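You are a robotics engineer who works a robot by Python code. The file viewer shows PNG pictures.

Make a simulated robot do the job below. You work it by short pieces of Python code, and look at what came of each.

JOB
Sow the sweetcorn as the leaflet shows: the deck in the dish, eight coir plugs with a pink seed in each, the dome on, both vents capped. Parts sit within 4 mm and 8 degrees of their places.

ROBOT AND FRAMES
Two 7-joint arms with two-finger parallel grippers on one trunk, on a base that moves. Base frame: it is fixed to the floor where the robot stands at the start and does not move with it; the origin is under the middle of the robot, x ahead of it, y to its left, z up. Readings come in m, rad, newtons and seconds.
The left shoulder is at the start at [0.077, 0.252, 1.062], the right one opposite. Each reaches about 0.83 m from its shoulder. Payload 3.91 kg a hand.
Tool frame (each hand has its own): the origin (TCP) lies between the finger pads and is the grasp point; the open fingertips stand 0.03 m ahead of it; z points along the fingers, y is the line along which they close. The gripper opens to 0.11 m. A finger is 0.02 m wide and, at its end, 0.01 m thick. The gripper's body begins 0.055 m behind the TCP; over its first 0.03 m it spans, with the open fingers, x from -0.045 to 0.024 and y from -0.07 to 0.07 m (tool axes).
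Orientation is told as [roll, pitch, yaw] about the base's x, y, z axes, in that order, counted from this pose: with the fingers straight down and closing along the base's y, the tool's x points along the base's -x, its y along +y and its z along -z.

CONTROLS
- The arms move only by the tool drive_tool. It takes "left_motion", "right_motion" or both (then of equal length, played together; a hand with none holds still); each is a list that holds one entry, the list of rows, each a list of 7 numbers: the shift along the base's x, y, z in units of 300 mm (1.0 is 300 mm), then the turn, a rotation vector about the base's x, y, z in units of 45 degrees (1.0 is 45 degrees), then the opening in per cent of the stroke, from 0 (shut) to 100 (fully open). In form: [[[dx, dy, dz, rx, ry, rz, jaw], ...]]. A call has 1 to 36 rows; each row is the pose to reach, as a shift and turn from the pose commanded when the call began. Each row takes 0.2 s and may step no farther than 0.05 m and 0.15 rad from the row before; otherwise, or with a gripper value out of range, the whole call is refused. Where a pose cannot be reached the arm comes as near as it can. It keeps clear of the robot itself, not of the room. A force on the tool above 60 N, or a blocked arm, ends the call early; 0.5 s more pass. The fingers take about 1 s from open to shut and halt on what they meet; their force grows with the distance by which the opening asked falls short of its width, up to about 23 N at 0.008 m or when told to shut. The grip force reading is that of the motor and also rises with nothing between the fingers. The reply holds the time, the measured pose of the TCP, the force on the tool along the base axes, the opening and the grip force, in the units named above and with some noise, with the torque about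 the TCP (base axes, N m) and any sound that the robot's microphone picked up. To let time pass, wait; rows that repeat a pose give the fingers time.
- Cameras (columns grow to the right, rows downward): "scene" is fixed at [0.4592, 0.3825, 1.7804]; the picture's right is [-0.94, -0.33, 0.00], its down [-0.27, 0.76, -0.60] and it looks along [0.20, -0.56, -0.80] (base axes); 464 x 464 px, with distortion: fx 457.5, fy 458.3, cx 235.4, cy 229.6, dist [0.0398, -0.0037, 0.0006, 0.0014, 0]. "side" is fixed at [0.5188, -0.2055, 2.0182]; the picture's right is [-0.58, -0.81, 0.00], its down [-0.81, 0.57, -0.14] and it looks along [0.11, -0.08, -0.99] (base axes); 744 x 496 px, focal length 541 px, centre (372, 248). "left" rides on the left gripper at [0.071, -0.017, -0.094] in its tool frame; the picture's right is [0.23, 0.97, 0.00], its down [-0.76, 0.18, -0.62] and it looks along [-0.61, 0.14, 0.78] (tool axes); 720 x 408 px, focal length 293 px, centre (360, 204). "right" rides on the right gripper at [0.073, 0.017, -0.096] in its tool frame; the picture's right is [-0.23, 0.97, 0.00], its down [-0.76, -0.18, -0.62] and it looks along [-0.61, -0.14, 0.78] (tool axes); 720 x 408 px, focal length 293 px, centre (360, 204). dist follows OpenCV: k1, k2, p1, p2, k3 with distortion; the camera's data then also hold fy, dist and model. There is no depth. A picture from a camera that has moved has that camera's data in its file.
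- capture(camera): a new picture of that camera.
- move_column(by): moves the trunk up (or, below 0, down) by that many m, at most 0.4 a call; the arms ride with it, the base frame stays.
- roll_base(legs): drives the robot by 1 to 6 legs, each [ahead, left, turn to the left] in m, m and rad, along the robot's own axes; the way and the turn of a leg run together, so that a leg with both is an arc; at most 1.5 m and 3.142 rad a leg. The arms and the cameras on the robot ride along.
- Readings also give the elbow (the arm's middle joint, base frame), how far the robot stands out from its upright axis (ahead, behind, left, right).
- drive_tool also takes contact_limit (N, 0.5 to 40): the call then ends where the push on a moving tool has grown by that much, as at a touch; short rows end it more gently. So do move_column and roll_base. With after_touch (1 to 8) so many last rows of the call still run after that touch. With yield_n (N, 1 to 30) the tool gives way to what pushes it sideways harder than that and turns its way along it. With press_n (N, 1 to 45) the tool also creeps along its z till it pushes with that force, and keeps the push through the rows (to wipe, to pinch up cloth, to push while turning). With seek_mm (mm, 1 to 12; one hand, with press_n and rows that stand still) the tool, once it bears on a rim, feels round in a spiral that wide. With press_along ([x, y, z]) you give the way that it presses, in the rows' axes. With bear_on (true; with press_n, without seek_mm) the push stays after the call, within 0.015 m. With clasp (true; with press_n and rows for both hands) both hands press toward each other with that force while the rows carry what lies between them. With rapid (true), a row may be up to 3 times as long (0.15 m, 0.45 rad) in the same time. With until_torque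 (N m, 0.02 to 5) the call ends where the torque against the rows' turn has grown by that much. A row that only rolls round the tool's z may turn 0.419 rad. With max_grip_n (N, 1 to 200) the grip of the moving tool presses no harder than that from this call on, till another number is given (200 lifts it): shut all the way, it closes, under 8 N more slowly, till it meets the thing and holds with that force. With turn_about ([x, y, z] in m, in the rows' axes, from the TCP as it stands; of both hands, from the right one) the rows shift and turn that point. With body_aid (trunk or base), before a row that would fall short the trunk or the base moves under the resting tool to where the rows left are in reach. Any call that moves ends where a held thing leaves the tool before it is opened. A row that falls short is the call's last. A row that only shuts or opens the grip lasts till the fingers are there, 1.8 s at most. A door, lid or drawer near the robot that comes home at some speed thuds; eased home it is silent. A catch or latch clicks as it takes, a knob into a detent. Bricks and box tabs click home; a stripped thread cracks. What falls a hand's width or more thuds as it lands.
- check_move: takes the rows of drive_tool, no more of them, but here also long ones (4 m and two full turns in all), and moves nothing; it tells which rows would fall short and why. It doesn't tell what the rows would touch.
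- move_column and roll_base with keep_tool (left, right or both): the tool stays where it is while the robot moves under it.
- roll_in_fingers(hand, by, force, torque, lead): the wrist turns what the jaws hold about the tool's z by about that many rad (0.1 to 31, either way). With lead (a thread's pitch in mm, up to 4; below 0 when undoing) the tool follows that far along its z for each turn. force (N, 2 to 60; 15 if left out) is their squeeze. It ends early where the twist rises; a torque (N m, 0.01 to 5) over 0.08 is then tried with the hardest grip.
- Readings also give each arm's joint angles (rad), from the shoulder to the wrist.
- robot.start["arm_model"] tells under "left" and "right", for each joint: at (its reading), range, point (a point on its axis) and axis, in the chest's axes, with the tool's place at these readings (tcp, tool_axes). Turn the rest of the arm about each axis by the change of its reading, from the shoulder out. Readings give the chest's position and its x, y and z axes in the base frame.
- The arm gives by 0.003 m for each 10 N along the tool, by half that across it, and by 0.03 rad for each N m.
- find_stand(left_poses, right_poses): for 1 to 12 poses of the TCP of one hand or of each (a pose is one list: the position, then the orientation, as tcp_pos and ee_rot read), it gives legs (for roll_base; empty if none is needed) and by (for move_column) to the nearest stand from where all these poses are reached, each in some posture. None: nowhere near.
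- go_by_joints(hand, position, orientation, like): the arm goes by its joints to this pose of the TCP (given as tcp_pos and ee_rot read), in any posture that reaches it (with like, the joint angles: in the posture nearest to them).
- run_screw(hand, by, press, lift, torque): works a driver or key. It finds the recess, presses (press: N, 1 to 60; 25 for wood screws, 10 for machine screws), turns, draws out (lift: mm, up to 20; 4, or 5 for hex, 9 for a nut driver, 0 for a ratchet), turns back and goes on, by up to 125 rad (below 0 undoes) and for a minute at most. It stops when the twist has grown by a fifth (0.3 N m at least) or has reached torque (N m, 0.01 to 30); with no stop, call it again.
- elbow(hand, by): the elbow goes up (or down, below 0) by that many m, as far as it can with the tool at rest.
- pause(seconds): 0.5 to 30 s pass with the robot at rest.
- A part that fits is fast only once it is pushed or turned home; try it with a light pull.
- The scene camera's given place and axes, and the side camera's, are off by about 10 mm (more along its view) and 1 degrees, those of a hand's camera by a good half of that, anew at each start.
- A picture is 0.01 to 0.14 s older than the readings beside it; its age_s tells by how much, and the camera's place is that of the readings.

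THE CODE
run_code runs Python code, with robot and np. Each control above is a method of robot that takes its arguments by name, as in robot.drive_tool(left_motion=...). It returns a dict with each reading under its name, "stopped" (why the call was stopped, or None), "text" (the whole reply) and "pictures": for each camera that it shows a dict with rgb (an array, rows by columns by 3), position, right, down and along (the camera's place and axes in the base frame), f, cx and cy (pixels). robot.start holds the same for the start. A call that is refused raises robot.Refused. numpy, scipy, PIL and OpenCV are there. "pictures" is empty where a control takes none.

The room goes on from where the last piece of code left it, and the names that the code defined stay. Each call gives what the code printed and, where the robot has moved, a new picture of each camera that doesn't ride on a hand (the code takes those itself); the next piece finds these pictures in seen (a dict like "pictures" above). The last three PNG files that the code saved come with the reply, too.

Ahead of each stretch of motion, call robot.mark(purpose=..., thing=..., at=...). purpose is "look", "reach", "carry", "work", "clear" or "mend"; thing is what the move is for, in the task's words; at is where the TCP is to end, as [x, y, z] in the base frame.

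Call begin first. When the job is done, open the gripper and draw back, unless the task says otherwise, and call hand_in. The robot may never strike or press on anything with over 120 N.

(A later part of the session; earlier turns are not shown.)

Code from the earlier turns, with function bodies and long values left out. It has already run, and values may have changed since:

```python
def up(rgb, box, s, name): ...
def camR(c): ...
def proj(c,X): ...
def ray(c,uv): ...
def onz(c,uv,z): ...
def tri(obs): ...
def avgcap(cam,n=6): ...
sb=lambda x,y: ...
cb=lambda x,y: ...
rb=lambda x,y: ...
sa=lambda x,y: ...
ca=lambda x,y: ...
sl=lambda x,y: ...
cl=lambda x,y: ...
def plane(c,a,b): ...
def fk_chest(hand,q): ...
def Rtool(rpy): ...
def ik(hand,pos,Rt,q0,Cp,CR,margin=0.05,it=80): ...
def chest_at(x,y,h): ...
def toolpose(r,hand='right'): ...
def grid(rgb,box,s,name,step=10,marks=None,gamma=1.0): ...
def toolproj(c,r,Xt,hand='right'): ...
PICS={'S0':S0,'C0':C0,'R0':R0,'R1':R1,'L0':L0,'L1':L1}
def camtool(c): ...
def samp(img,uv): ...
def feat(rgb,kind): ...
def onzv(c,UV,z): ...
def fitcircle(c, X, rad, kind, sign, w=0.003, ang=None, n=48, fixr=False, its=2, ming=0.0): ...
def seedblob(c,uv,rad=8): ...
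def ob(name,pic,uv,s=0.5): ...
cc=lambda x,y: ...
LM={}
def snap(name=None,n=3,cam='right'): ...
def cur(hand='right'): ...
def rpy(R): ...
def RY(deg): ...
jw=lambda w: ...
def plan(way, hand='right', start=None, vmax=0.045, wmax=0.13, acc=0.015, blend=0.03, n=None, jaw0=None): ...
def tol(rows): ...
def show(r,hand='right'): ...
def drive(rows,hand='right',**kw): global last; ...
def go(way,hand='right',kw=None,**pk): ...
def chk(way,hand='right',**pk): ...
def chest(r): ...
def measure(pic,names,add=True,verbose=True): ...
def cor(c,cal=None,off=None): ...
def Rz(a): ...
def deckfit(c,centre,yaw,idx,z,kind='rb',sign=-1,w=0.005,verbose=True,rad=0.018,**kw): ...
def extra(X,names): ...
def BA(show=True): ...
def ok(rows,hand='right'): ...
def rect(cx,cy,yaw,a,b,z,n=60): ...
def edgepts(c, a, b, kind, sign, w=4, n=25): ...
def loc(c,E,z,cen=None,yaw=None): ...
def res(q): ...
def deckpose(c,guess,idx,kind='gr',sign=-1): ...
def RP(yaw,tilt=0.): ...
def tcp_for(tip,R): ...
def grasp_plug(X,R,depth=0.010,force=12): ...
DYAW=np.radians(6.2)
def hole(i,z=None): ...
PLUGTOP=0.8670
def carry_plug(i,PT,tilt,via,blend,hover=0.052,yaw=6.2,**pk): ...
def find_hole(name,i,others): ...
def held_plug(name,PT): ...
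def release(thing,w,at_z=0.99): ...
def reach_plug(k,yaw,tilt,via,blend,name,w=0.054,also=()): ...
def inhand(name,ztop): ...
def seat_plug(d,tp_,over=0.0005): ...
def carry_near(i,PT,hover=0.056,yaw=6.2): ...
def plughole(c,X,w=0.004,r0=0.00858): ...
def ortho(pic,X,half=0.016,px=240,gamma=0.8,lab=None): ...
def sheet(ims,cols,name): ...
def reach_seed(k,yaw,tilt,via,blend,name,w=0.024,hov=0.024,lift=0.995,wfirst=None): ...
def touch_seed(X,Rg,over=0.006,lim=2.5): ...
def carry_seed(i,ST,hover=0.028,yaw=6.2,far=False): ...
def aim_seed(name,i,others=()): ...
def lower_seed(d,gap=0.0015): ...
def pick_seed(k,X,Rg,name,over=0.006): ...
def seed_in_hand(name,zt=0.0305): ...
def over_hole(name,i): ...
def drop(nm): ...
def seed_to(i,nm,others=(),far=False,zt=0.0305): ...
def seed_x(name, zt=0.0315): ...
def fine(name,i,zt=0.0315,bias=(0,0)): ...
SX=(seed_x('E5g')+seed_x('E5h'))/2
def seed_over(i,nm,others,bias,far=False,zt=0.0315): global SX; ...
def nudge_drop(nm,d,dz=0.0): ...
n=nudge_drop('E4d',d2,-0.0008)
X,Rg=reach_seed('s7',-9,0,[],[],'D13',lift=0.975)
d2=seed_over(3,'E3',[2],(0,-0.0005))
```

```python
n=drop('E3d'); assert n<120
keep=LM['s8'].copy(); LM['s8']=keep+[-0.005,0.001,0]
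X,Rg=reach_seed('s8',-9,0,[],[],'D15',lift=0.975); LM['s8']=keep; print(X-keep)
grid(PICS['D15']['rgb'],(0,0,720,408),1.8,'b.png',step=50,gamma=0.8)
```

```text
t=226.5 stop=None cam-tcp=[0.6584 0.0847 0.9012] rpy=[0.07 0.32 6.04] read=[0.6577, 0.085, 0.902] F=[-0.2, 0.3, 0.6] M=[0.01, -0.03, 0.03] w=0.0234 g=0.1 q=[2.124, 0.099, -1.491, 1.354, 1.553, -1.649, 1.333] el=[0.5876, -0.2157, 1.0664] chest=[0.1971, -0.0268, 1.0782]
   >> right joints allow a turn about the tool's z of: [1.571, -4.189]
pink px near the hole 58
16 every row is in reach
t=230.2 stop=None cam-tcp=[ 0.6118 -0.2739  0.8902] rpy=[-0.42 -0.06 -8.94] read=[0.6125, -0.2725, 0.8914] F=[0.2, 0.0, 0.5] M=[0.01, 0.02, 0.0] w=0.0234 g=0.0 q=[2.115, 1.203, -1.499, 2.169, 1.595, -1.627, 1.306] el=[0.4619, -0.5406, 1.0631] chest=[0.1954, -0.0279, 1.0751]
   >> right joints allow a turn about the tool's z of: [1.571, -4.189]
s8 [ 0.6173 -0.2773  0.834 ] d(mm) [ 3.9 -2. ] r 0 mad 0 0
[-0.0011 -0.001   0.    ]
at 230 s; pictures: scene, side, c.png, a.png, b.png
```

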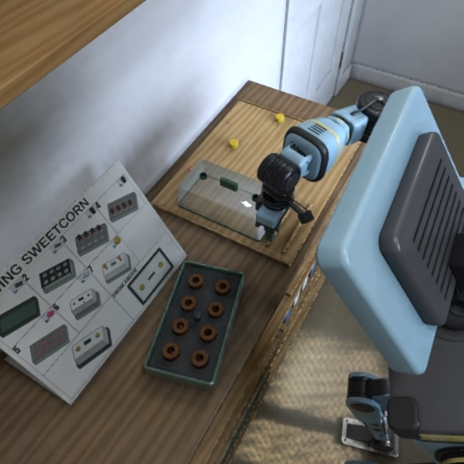

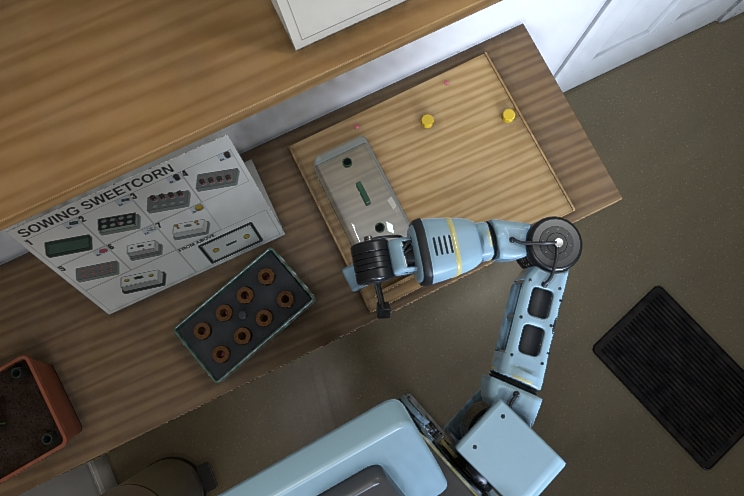

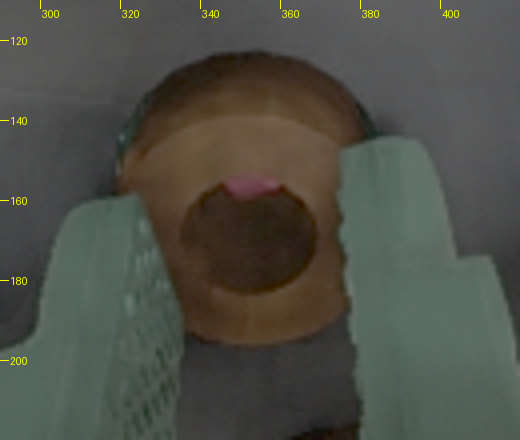

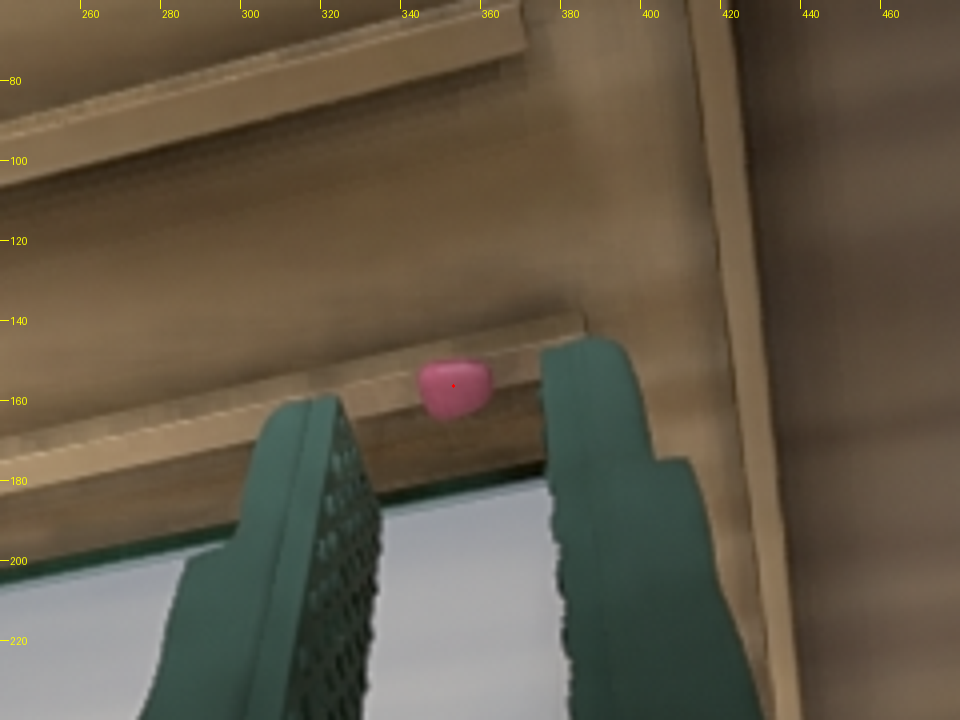

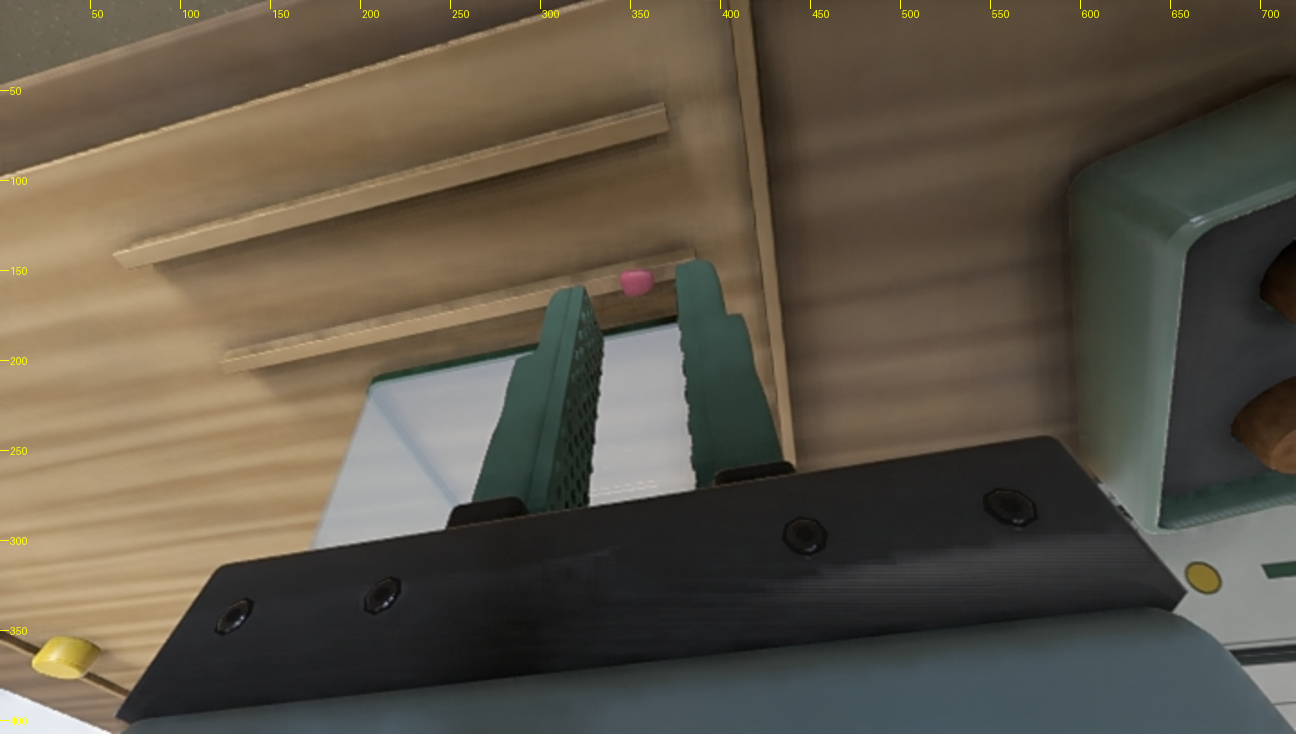

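```python
r,Xt=pick_seed('s8',X,Rg,'D16',over=0.004); assert np.abs(Xt[:2]).max()<0.0035 and 0.862<cur()[0][2]<0.8675
d2=seed_over(2,'E2',[1,3],(0,-0.0005))
```

```text
t=232.6 stop=stopped in row 9 (right hand): the force on the tool changed by as much as was asked; the commanded pose now lies on the row's line, as far along as the tool got cam-tcp=[ 0.6187 -0.2773  0.8646] rpy=[ 0.06 -0.23 -9.13] read=[0.6184, -0.2772, 0.8655] F=[0.5, -0.1, -0.1] M=[-0.04, 0.01, -0.01] w=0.0235 g=0.3 q=[2.058, 1.208, -1.518, 2.147, 1.538, -1.571, 1.281] el=[0.4565, -0.54, 1.0544] chest=[0.1953, -0.0279, 1.0751]
   >> right joints allow a turn about the tool's z of: [1.571, -4.189]
   >> stopped in row 9 (right hand): the force on the tool changed by as much as was asked; the commanded pose now lies on the row's line, as far along as the tool got
s8 [ 0.6178 -0.2764  0.834 ] d(mm) [-0.6 -0.1] r 0 mad 0 0
seed in tool [ 1.1  0.7 30.6]
t=234.1 stop=None cam-tcp=[ 0.6186 -0.2774  0.8646] rpy=[ 0.04 -0.24 -9.13] read=[0.6183, -0.2772, 0.8656] F=[-0.5, -0.7, 0.0] M=[-0.01, -0.02, -0.04] w=0.0097 g=13.9 q=[2.058, 1.208, -1.518, 2.147, 1.536, -1.571, 1.281] el=[0.4565, -0.54, 1.0544] chest=[0.1954, -0.0279, 1.0751]
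   >> right joints allow a turn about the tool's z of: [1.571, -4.189]
seed in tool [ 1.4 -1.1 30.5] pinkness 52
15 every row is in reach
t=237.6 stop=None cam-tcp=[0.6649 0.0248 0.923 ] rpy=[0.19 0.14 6.18] read=[0.6635, 0.0258, 0.9238] F=[-0.7, -0.2, 0.5] M=[-0.01, 0.0, -0.03] w=0.0096 g=13.2 q=[2.168, 0.278, -1.482, 1.524, 1.606, -1.669, 1.325] el=[0.5923, -0.2729, 1.084] chest=[0.1964, -0.0264, 1.078]
   >> right joints allow a turn about the tool's z of: [1.571, -4.189]
seed in tool [ 1.2 -1.  30.5] pinkness 31
target d [-0.1  0.5  0. ] mad 0.11
hole d [-1.2  0.7  0. ] mad 0.07 free r 8.53
hole d [1.  0.2 0. ] mad 0.12 free r 8.59
hole-seed [  0.2   1.1 -25.5]
seed edges [[-5.0, 5.0], [-4.8, 5.0], [-5.0, 5.0], [-4.8, 4.8]]
seed edges [[-5.2, 5.8], [-5.0, 5.8], [-4.5, 5.8], [-4.2, 5.5]]
SX 0.12500000000000056
[ -0.9187   1.4715 -25.4697]
t=239.2 stop=None cam-tcp=[0.6645 0.0262 0.9012] rpy=[0.27 0.09 6.16] read=[0.663, 0.0262, 0.9025] F=[1.5, -1.2, -0.5] M=[0.03, 0.01, 0.03] w=0.0096 g=13.5 q=[2.152, 0.278, -1.52, 1.529, 1.592, -1.625, 1.328] el=[0.5909, -0.2761, 1.0747] chest=[0.1964, -0.0273, 1.0776]
   >> right joints allow a turn about the tool's z of: [1.571, -4.189]
outer radii [18.4 18.2 18.2 18.2 18.4 18.8 18.8 19.  19.4 19.8 19.2 19.  18.8 18.6 18.4 18.4 17.8 17.8]
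hole-seed [-0.1  0.  -2.7] tool [0.1 0.  0. ] mad 0.14
at 239 s; pictures: scene, side, c.png, a.png, b.png
```

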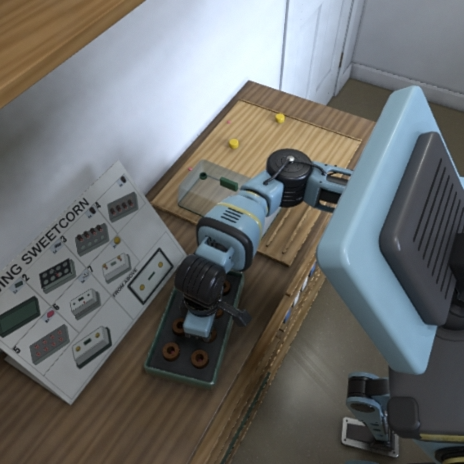

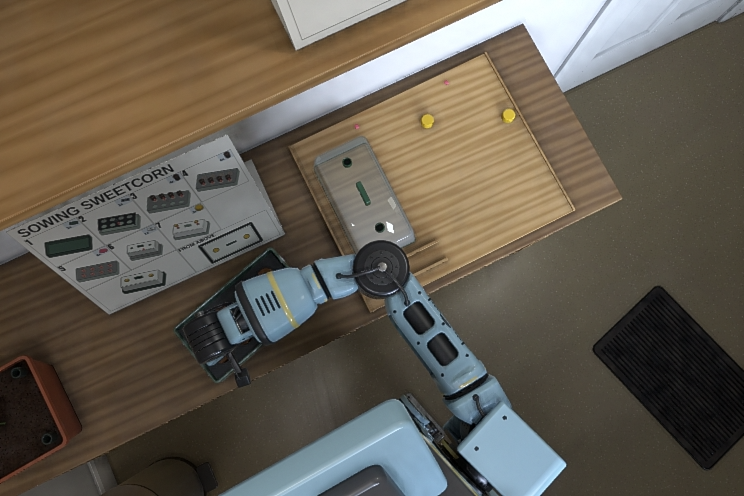

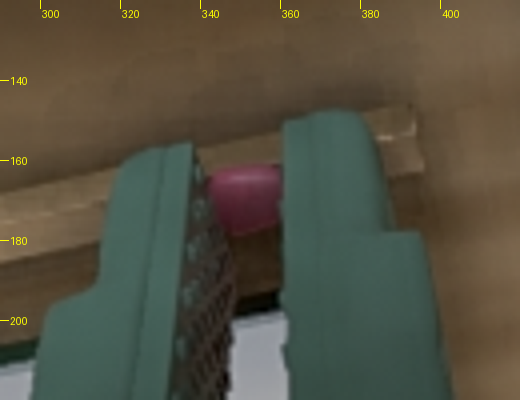

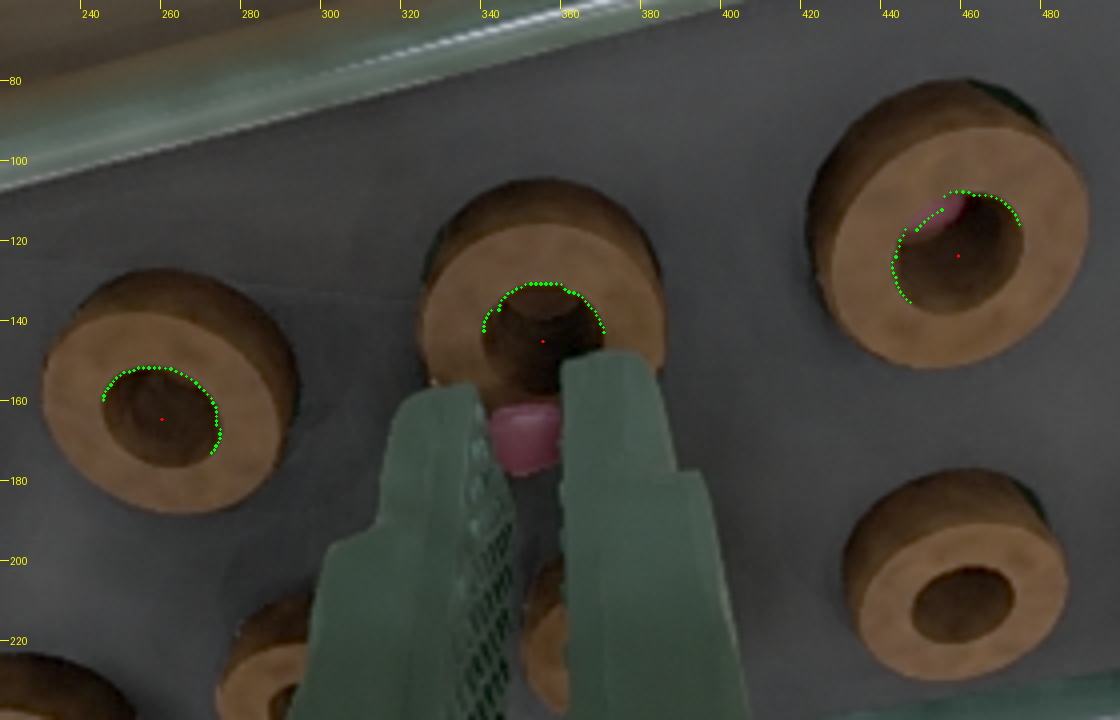

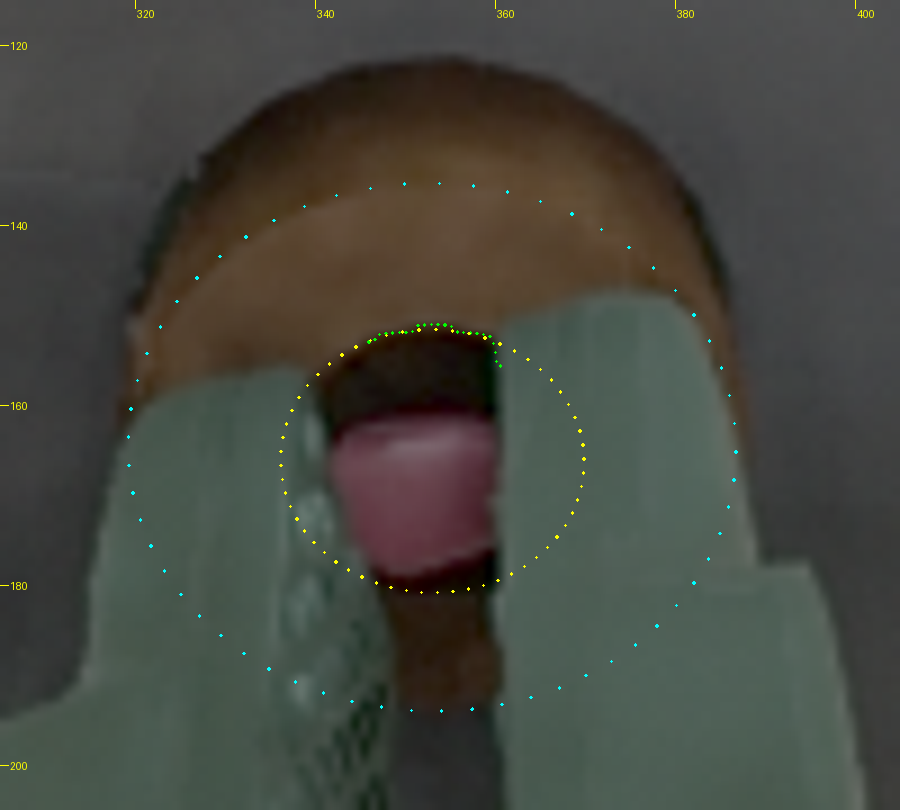

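```python
n=drop('E2d')
Sx=snap('S4',8,'side'); Cx=snap('C4',8,'scene')
def holeview(pic,i,s=7,gain=1.6,depth=0.022):
    c=cor(pic); X=plughole(c,hole(i,PLUGTOP))['X']; uv=proj(c,X)[0]; b=(int(uv[0])-22,int(uv[1])-26,int(uv[0])+22,int(uv[1])+18)
    A=np.linspace(0,6.28,40); ring=lambda r,dz: proj(c,X+np.c_[r*np.cos(A),r*np.sin(A),0*A-dz])
    return grid(c['rgb']*gain,b,s,None,step=0,marks=[(ring(0.007,depth),'cyan')],gamma=0.55),X
sheet([holeview(p_,i)[0] for p_,i in (('D6',7),('E6d',6),('E5h',6),('E5d',5),('E4d',4),('E3d',3),('E2h',3),('E2d',2))],4,'a.png')
c1,c2=cor('E6d'),cor('E5h'); X1=plughole(c1,hole(6,PLUGTOP))['X']; X2=plughole(c2,hole(6,PLUGTOP))['X']
u1=proj(c1,X1)[0]; u2=proj(c2,X2)[0]
a=(int(u1[0])-22+(1203-1056)/8,int(u1[1])-24+160/8); b=(int(u2[0])-22+88/8,int(u2[1])-24+(530-352)/8)
c1['position']=c1['position']-X1; c2['position']=c2['position']-X2
Xs,res=tri([(c1,a),(c2,b)]); print('far top corner rel. hole top',Xs@Rz(DYAW)*1000,res)
```

```text
t=239.8 stop=None cam-tcp=[0.6644 0.0265 0.9014] rpy=[0.26 0.09 6.17] read=[0.6628, 0.0265, 0.9028] F=[-0.6, 0.4, 0.2] M=[0.03, -0.04, 0.0] w=0.0236 g=0.0 q=[2.152, 0.278, -1.52, 1.529, 1.592, -1.625, 1.328] el=[0.5909, -0.2761, 1.0747] chest=[0.1963, -0.0272, 1.0776]
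   >> right joints allow a turn about the tool's z of: [1.571, -4.189]
pink px near the hole 64
hole d [-0.6 -0.9  0. ] mad 0.08 free r 8.63
hole d [-0.2 -0.5  0. ] mad 0.12 free r 8.56
hole d [-1. -1.  0.] mad 0.09 free r 8.58
hole d [-2.7  0.8  0. ] mad 0.15 free r 8.59
hole d [1.4 0.6 0. ] mad 0.23 free r 8.7
hole d [2.1 0.4 0. ] mad 0.19 free r 8.79
hole d [1.  0.2 0. ] mad 0.12 free r 8.59
hole d [1.7 0.8 0. ] mad 0.24 free r 8.69
hole d [-0.2 -0.5  0. ] mad 0.12 free r 8.56
hole d [-1. -1.  0.] mad 0.09 free r 8.58
far top corner rel. hole top [  3.2319  -3.0903 -11.9771] [array([-0.1681, -0.4001]), array([0.1432, 0.3911])]
at 240 s; pictures: scene, side, c.png, a.png
```

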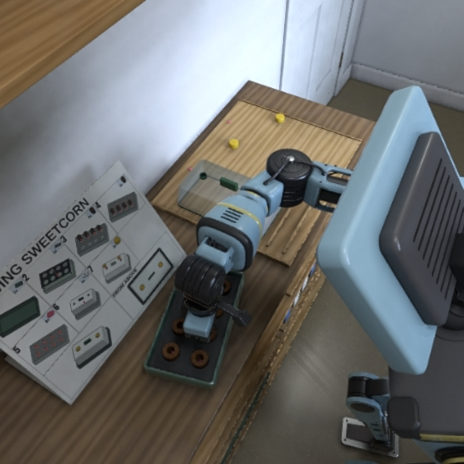

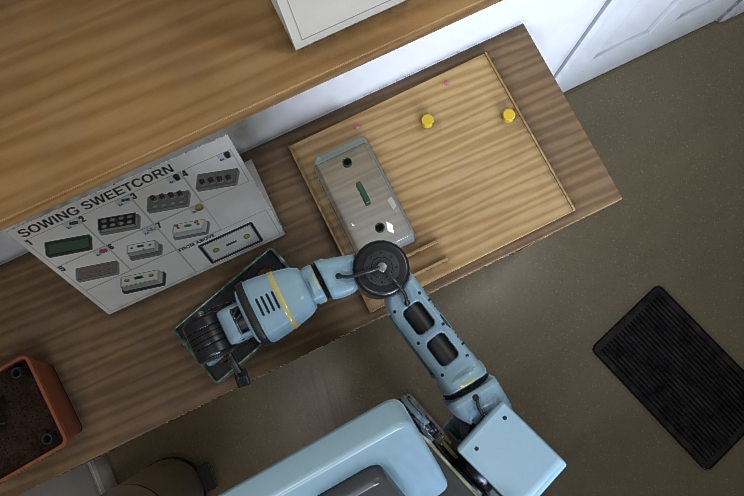

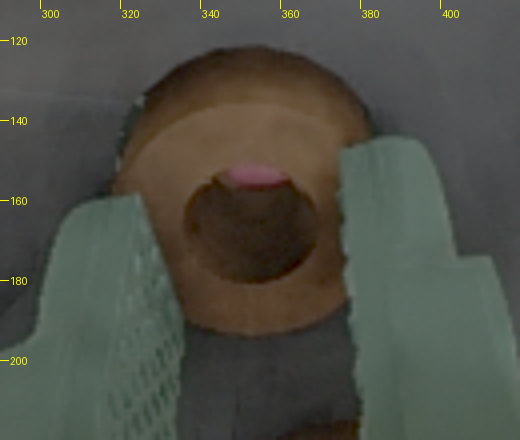

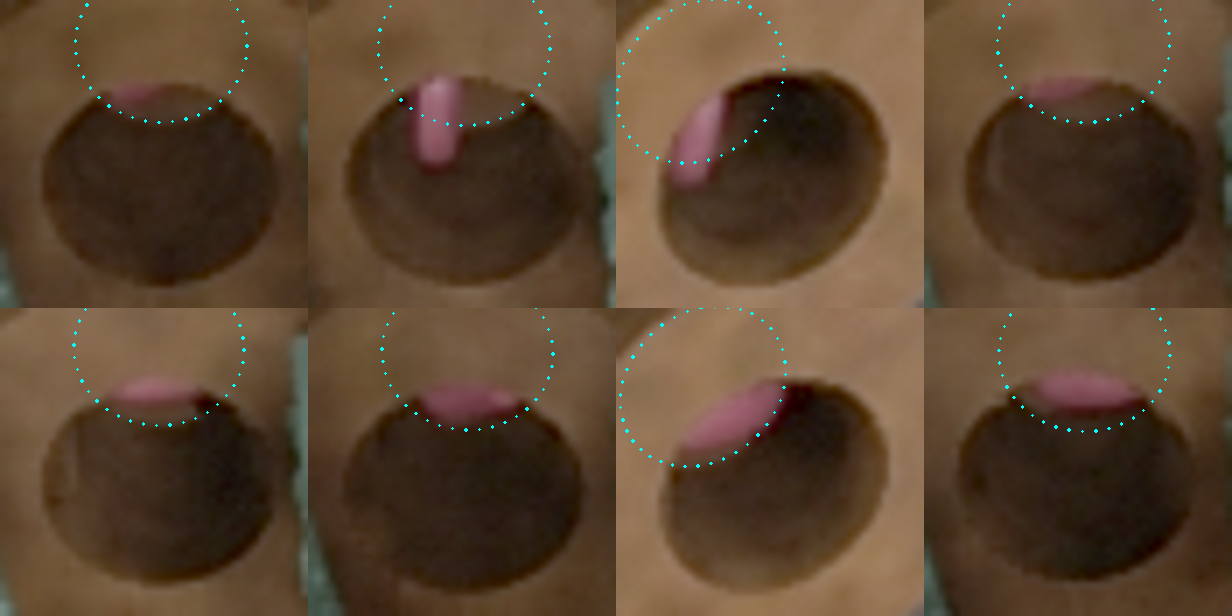

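```python
p,R=cur(); Rg=RP(-8,6); q=tcp_for(LM['s1']+[0.003,0,0],Rg)-[0.093,-0.071,0]
way=[([p[0],p[1],0.995],None,None),([0.745,-0.24,1.0],RP(-3,4),jw(0.024)),([q[0],q[1],0.995],Rg,jw(0.024))]
rows=plan(way,vmax=0.044,acc=0.008,blend=[0.06,0.08]); k_,t_=ok(rows); print(len(rows),t_); assert k_
robot.mark(purpose='reach',thing='seed',at=[float(a) for a in tcp_for(LM['s1']+[0.003,0,-0.001],Rg)])
drive(rows)
last=r=robot.roll_base(legs=[[0.0783,-0.0869,0.0]]); show(r); print(r['robot x, y, heading'])
snap('F1'); o,mk=measure('F1',['s1','s2'],add=False)
grid(PICS['F1']['rgb'],(0,0,720,408),2,'a.png',step=50,marks=mk,gamma=0.8)
```

```text
17 every row is in reach
t=243.5 stop=None cam-tcp=[ 0.8217 -0.368   0.9939] rpy=[ 0.08 -5.81 -8.02] read=[0.8213, -0.3671, 0.9967] F=[-0.7, 0.2, 0.9] M=[-0.01, 0.0, -0.01] w=0.0236 g=0.2 q=[2.272, 0.909, -1.429, 1.192, 1.501, -1.756, 0.597] el=[0.5246, -0.4707, 1.102] chest=[0.1972, -0.0264, 1.0768]
   >> right joints allow a turn about the tool's z of: [2.269, -3.491]
t=245.3 stop=None cam-tcp=[ 0.9143 -0.4389  0.995 ] rpy=[ 0.02 -5.85 -8.  ] read=[0.9129, -0.4375, 0.9962] F=[-0.5, 1.1, -0.9] M=[-0.02, 0.0, 0.02] w=0.0236 g=0.0 q=[2.272, 0.909, -1.429, 1.196, 1.499, -1.756, 0.599] el=[0.6142, -0.5417, 1.1086] chest=[0.2891, -0.0986, 1.0782]
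[0.2322, -0.1124, 0.182]
s1 [ 0.9164 -0.4383  0.8264] d(mm) [ 0.9 -0.3] r 0 mad 0 0
s2 [ 0.884  -0.6684  0.8263] d(mm) [1.  0.1] r 0 mad 0 0
at 245 s; pictures: scene, side, a.png
```

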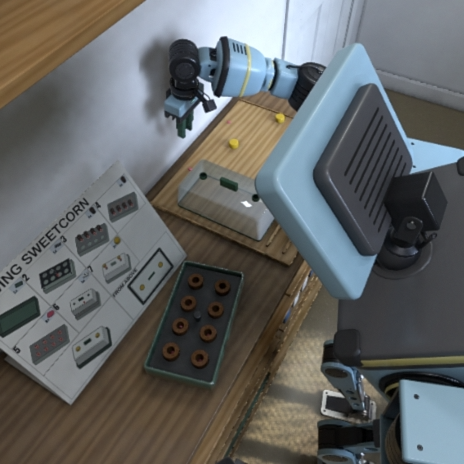

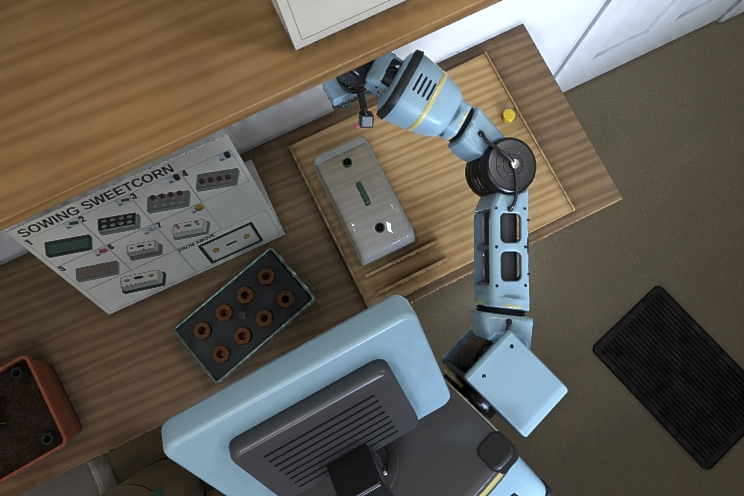

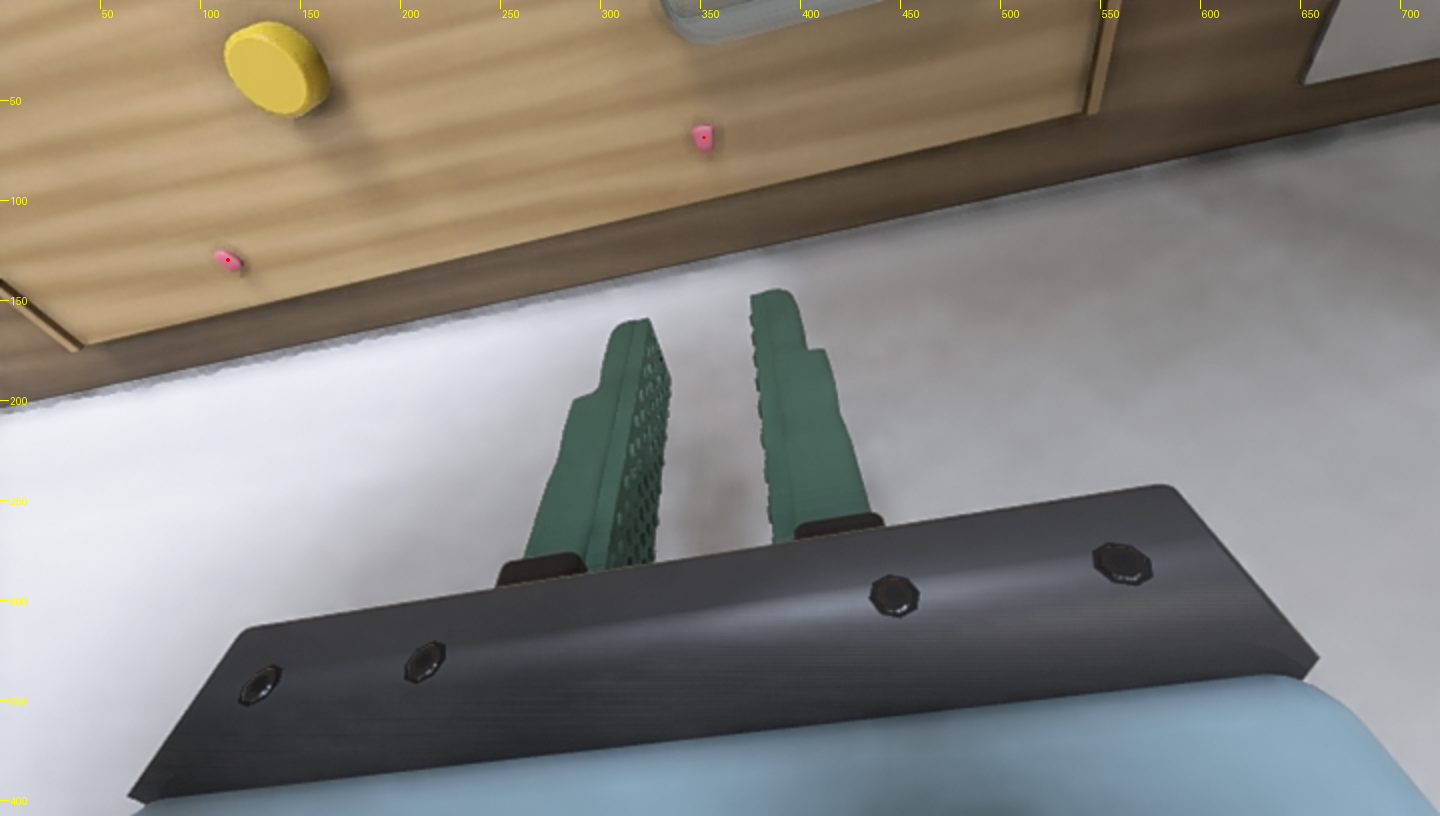

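```python
X=o['s1']['X']; fw=np.r_[-Rg[:2,0],0]; fw/=np.linalg.norm(fw)
hv=tcp_for(X+0.002*fw+[0,0,0.024],Rg)
robot.mark(purpose='reach',thing='seed',at=[float(a) for a in hv-[0,0,0.0255]])
go([(hv,Rg,jw(0.024))],vmax=0.028,acc=0.007)
snap('F2'); o,mk=measure('F2',['s1'],add=False); X=o['s1']['X']; assert np.linalg.norm(X-LM['s1'])<0.004
grid(PICS['F2']['rgb'],(0,0,720,408),1.5,'a.png',step=50,marks=mk,gamma=0.8)
r,Xt=pick_seed('s1',X+0.002*fw+[0,0,0.001],Rg,'F3')
```

```text
t=247.3 stop=None cam-tcp=[ 0.9149 -0.4386  0.8855] rpy=[-0.06 -5.9  -8.05] read=[0.9131, -0.4384, 0.8847] F=[-0.5, -0.3, 0.4] M=[-0.01, 0.0, 0.02] w=0.0236 g=0.0 q=[2.098, 0.951, -1.482, 1.265, 1.471, -1.541, 0.634] el=[0.6111, -0.554, 1.0578] chest=[0.2885, -0.0974, 1.0759]
   >> right joints allow a turn about the tool's z of: [2.269, -3.491]
s1 [ 0.9158 -0.4391  0.8264] d(mm) [ 0.3 -1.1] r 0 mad 0 0
t=249.5 stop=stopped in row 9 (right hand): the force on the tool changed by as much as was asked; the commanded pose now lies on the row's line, as far along as the tool got cam-tcp=[ 0.9125 -0.4373  0.858 ] rpy=[ 0.06 -5.84 -8.1 ] read=[0.9117, -0.4382, 0.8586] F=[0.1, -0.8, 0.6] M=[-0.02, -0.01, 0.0] w=0.0236 g=0.0 q=[2.044, 0.958, -1.482, 1.276, 1.456, -1.492, 0.641] el=[0.6118, -0.5535, 1.0505] chest=[0.2884, -0.0973, 1.0758]
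   >> right joints allow a turn about the tool's z of: [2.269, -3.665]
   >> stopped in row 9 (right hand): the force on the tool changed by as much as was asked; the commanded pose now lies on the row's line, as far along as the tool got
s1 [ 0.9161 -0.4382  0.8264] d(mm) [ 0.6 -0.2] r 0 mad 0 0
seed in tool [-0.4 -0.3 31.9]
at 250 s; pictures: scene, side, a.png, b.png
```

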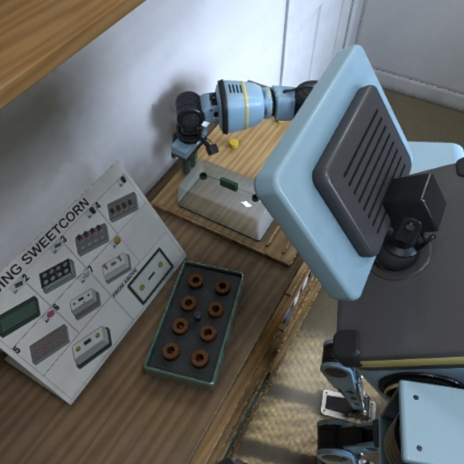

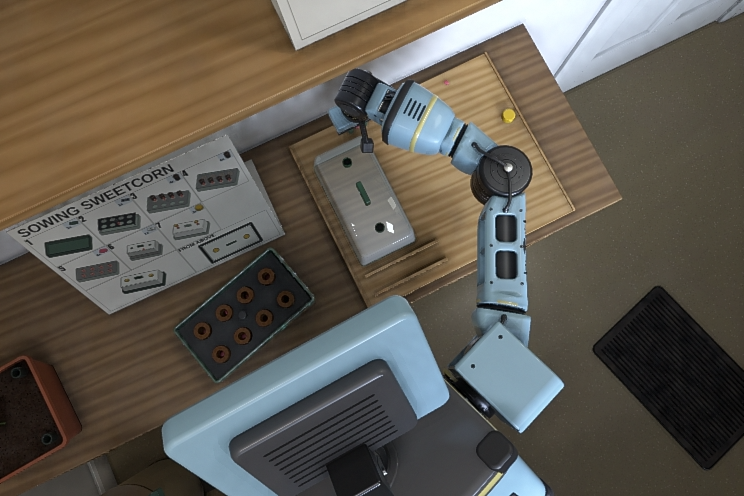

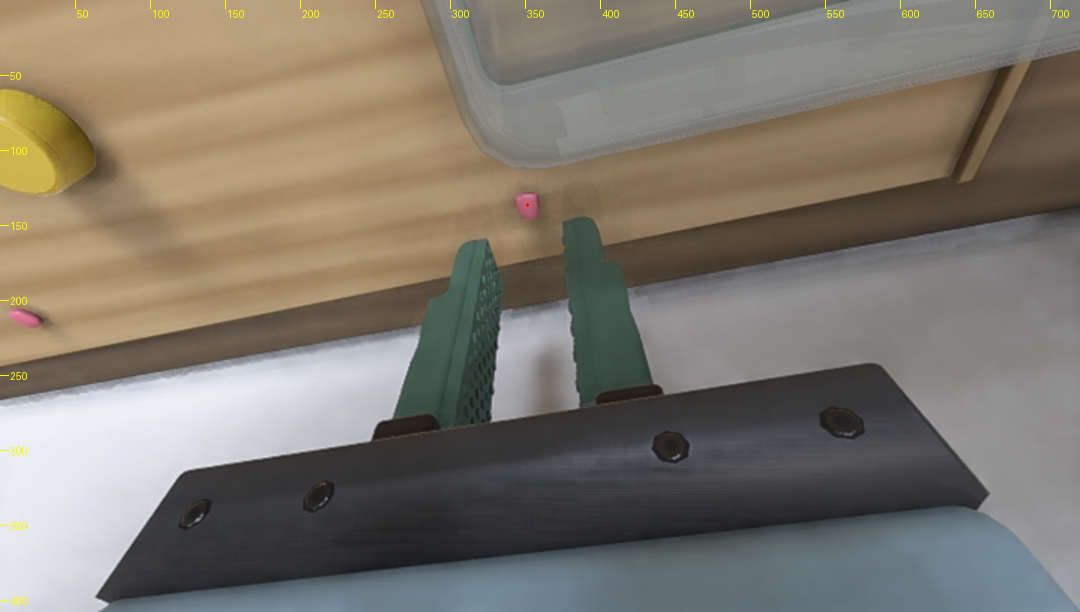

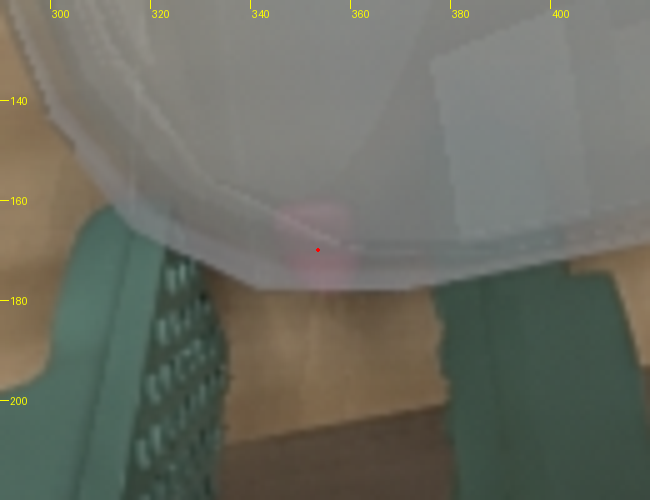

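```python
def far_seed(i,nm,others,bias,zt=0.0325):
    global SX
    r=drive([[0,0,0,0,0,0,0]],max_grip_n=8); assert 0.006<r['right_width']<0.013
    r=carry_seed(i,np.array([0,0,zt-0.001]),far=True,hover=0.023); assert 0.006<r['right_width']<0.013
    d,f=aim_seed(nm+'h',i,others); assert np.hypot(*d[:2])<0.006 and f['mad']<0.00025
    SX=seed_x(nm+'h',zt); print('SX',SX*1000); assert abs(SX)<0.005
    p,R=camtool(nm+'h'); d=f['X']-(p+R@[SX+bias[0],bias[1],zt]); print(d*1000)
    lower_seed(d-[0,0,0.002],gap=0.001); return fine(nm+'o',i,zt=zt,bias=bias)
d2=far_seed(1,'E1',[0,2],(0.0005,0))
```

```text
t=251.1 stop=None cam-tcp=[ 0.9125 -0.4373  0.858 ] rpy=[ 0.07 -5.84 -8.1 ] read=[0.9117, -0.4381, 0.8586] F=[0.2, 0.9, 0.1] M=[0.01, 0.02, -0.04] w=0.0077 g=14.8 q=[2.044, 0.958, -1.48, 1.276, 1.456, -1.492, 0.641] el=[0.6073, -0.5532, 1.0498] chest=[0.2885, -0.0974, 1.0758]
   >> right joints allow a turn about the tool's z of: [2.269, -3.665]
20 every row is in reach
t=255.3 stop=None cam-tcp=[ 0.6665 -0.0334  0.924 ] rpy=[-0.42 -5.88  6.05] read=[0.6653, -0.0326, 0.9252] F=[1.1, -0.1, -0.5] M=[-0.03, 0.0, -0.01] w=0.0077 g=15.5 q=[2.196, 0.26, -1.497, 1.862, 1.555, -1.656, 1.679] el=[0.6845, -0.3384, 1.0944] chest=[0.289, -0.098, 1.0781]
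   >> right joints allow a turn about the tool's z of: [1.396, -4.538]
seed in tool [ 2.2 -0.9 30.5] pinkness 4
Traceback (most recent call last):
  File "code77", line 9, in <module>
    d2=far_seed(1,'E1',[0,2],(0.0005,0))
  File "code77", line 5, in far_seed
    d,f=aim_seed(nm+'h',i,others); assert np.hypot(*d[:2])<0.006 and f['mad']<0.00025
        ~~~~~~~~^^^^^^^^^^^^^^^^^
  File "code59", line 23, in aim_seed
    snap(name); c=cor(name); p,R=camtool(name); ST=seed_in_hand(name); mk=[]
                                                   ~~~~~~~~~~~~^^^^^^
  File "code63", line 4, in seed_in_hand
    print('seed in tool',(Xt*1000).round(1),'pinkness',round(W)); assert W>16
                                                                         ^^^^
AssertionError
at 255 s; pictures: scene, side
```

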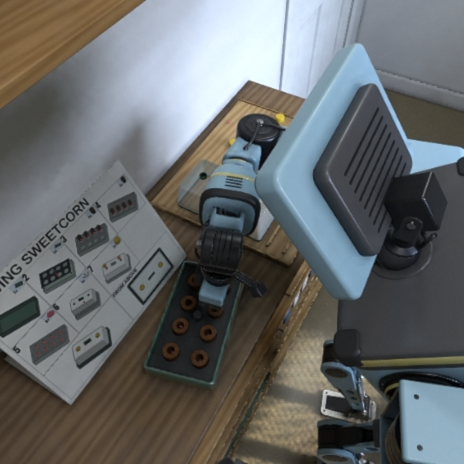

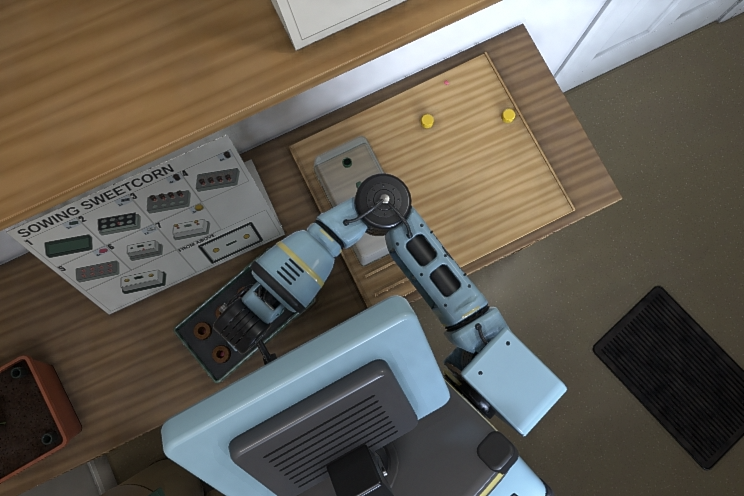

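```python
snap('E1h',10); grid(PICS['E1h']['rgb'],(230,70,500,240),5,'a.png',step=20,gamma=0.45)
print(PICS['E1h']['rgb'][166:174,347:355].mean((0,1)))
```

```text
[6.     2.0672 2.4328]
at 255 s; pictures: a.png
```

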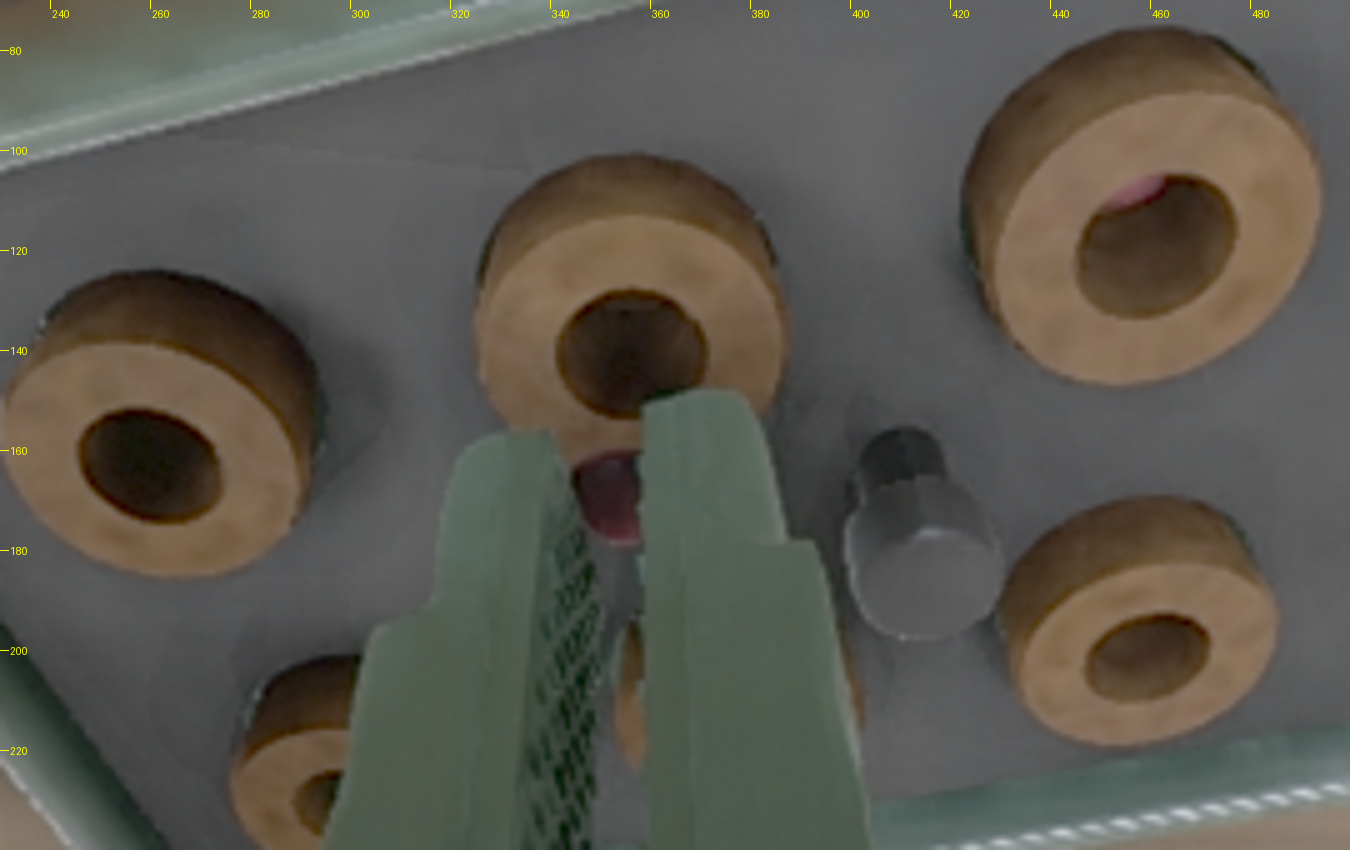

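```python
def tool_xy(name,uv,zt):
    c=cor(name); p,R=camtool(name); o_,d_=ray(c,uv); o_=R.T@(o_-p); d_=R.T@d_; return o_+d_*(zt-o_[2])/d_[2]
def hole_at(name,i):
    c=cor(name); X=hole(i,PLUGTOP); az=np.degrees(np.arctan2(*(X-c['position'])[[1,0]]))
    f=fitcircle(c,X,0.0086,'loglum',1,w=0.004,ang=(az+100,az+260),n=36,its=3,fixr=True); print('target d',((f['X']-X)*1000).round(1),'mad',round(f['mad']*1000,2)); return f
zt=0.0325; a,b=tool_xy('E1h',(354,160),zt),tool_xy('E1h',(355,179),zt); SX=(a[0]+b[0])/2; print(a*1000,b*1000,SX*1000)
f=hole_at('E1h',1); p,R=camtool('E1h'); bias=(0.0005,0); d=f['X']-(p+R@[SX+bias[0],bias[1],zt]); print(d*1000)
lower_seed(d-[0,0,0.002],gap=0.001); d2=fine('E1o',1,zt=zt,bias=bias)
```

```text
[ 4.7434  1.1556 32.5   ] [-6.2609 -1.0793 32.5   ] -0.7587716630047883
target d [-0.4  0.6  0. ] mad 0.07
[ -0.3406   1.5216 -24.7105]
t=256.8 stop=None cam-tcp=[ 0.6656 -0.0301  0.9025] rpy=[-0.35 -5.95  5.99] read=[0.6659, -0.0318, 0.9039] F=[0.3, -0.7, -0.4] M=[0.0, 0.01, 0.0] w=0.0077 g=15.6 q=[2.159, 0.257, -1.525, 1.866, 1.511, -1.63, 1.682] el=[0.6835, -0.3374, 1.0768] chest=[0.2889, -0.0981, 1.0781]
   >> right joints allow a turn about the tool's z of: [1.396, -4.538]
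outer radii [18.4 18.2 18.2 18.2 18.4 18.6 19.2 19.4 20.  20.4 20.4 20.  19.8 19.4 19.  18.6 18.4 18.2]
hole-seed [-0.7  0.5 -3.2] tool [ 0.6  0.6 -0.1] mad 0.11
at 257 s; pictures: scene, side, b.png
```

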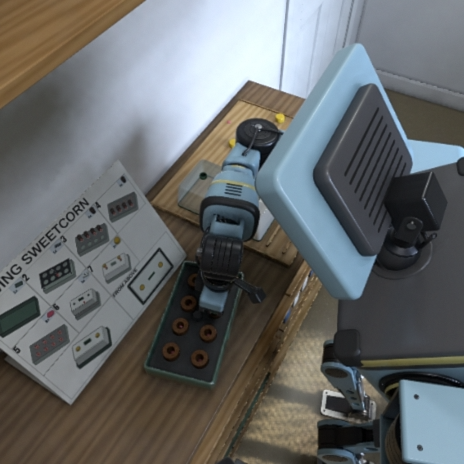

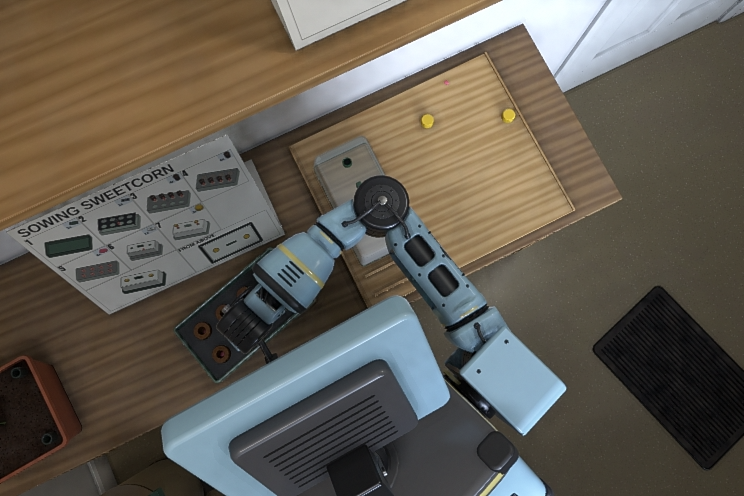

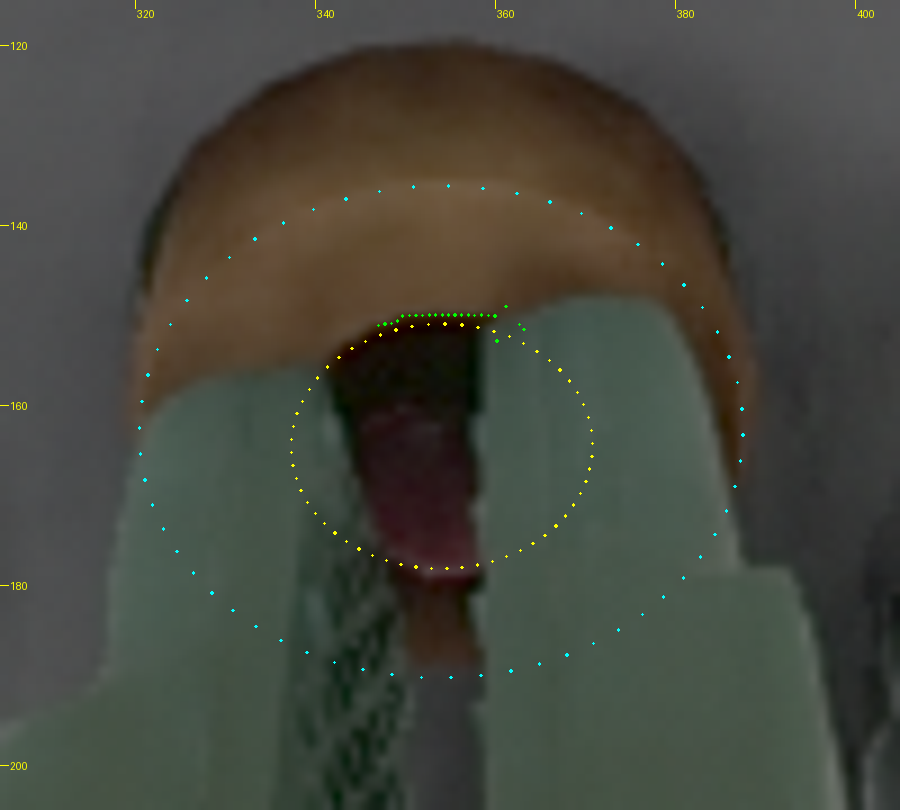

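```python
n=drop('E1d'); assert n<120
keep=LM['s2'].copy(); LM['s2']=keep+[0.002,0,0]
X,Rg=reach_seed('s2',-1,8,[(np.array([0.76,-0.30,0.998]),RP(3,7))],[0.1],'F4',lift=0.995); LM['s2']=keep
assert np.linalg.norm(X-LM['s2'])<0.004
fw=np.r_[-Rg[:2,0],0]; fw/=np.linalg.norm(fw)
r,Xt=pick_seed('s2',X+0.004*fw+[0,0,0.001],Rg,'F5')
```

```text
t=257.4 stop=None cam-tcp=[ 0.6666 -0.0319  0.9024] rpy=[-0.3  -5.9   6.55] read=[0.6659, -0.0317, 0.9039] F=[-0.4, -0.5, 0.3] M=[-0.02, -0.02, 0.01] w=0.0235 g=0.1 q=[2.159, 0.258, -1.525, 1.868, 1.511, -1.63, 1.674] el=[0.6835, -0.3374, 1.0768] chest=[0.2889, -0.098, 1.0781]
   >> right joints allow a turn about the tool's z of: [1.396, -4.538]
pink px near the hole 0
24 every row is in reach
t=262.7 stop=None cam-tcp=[ 0.8804 -0.6697  0.8835] rpy=[ 0.2  -8.28 -1.1 ] read=[0.8813, -0.6683, 0.8836] F=[0.1, 0.3, 0.8] M=[0.01, 0.01, 0.0] w=0.0235 g=0.0 q=[2.018, 1.197, -1.36, 0.929, 1.491, -1.487, -0.077] el=[0.5508, -0.6098, 1.0549] chest=[0.2889, -0.098, 1.0779]
   >> right joints allow a turn about the tool's z of: [2.967, -2.793]
s2 [ 0.8818 -0.6683  0.8263] d(mm) [-3.2  0.1] r 0 mad 0 0
t=265.0 stop=stopped in row 9 (right hand): the force on the tool changed by as much as was asked; the commanded pose now lies on the row's line, as far along as the tool got cam-tcp=[ 0.8806 -0.6671  0.858 ] rpy=[ 0.13 -7.86 -1.01] read=[0.8808, -0.6651, 0.8585] F=[-0.2, -0.5, -0.1] M=[-0.02, -0.02, 0.03] w=0.0235 g=0.0 q=[1.96, 1.192, -1.358, 0.932, 1.499, -1.442, -0.068] el=[0.5513, -0.6094, 1.0498] chest=[0.2889, -0.098, 1.0779]
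   >> right joints allow a turn about the tool's z of: [2.967, -2.793]
   >> stopped in row 9 (right hand): the force on the tool changed by as much as was asked; the commanded pose now lies on the row's line, as far along as the tool got
s2 [ 0.8818 -0.6688  0.8263] d(mm) [-1.2 -0.3] r 0 mad 0 0
seed in tool [ 3.2 -1.8 31.6]
at 265 s; pictures: scene, side, c.png, a.png, b.png
```

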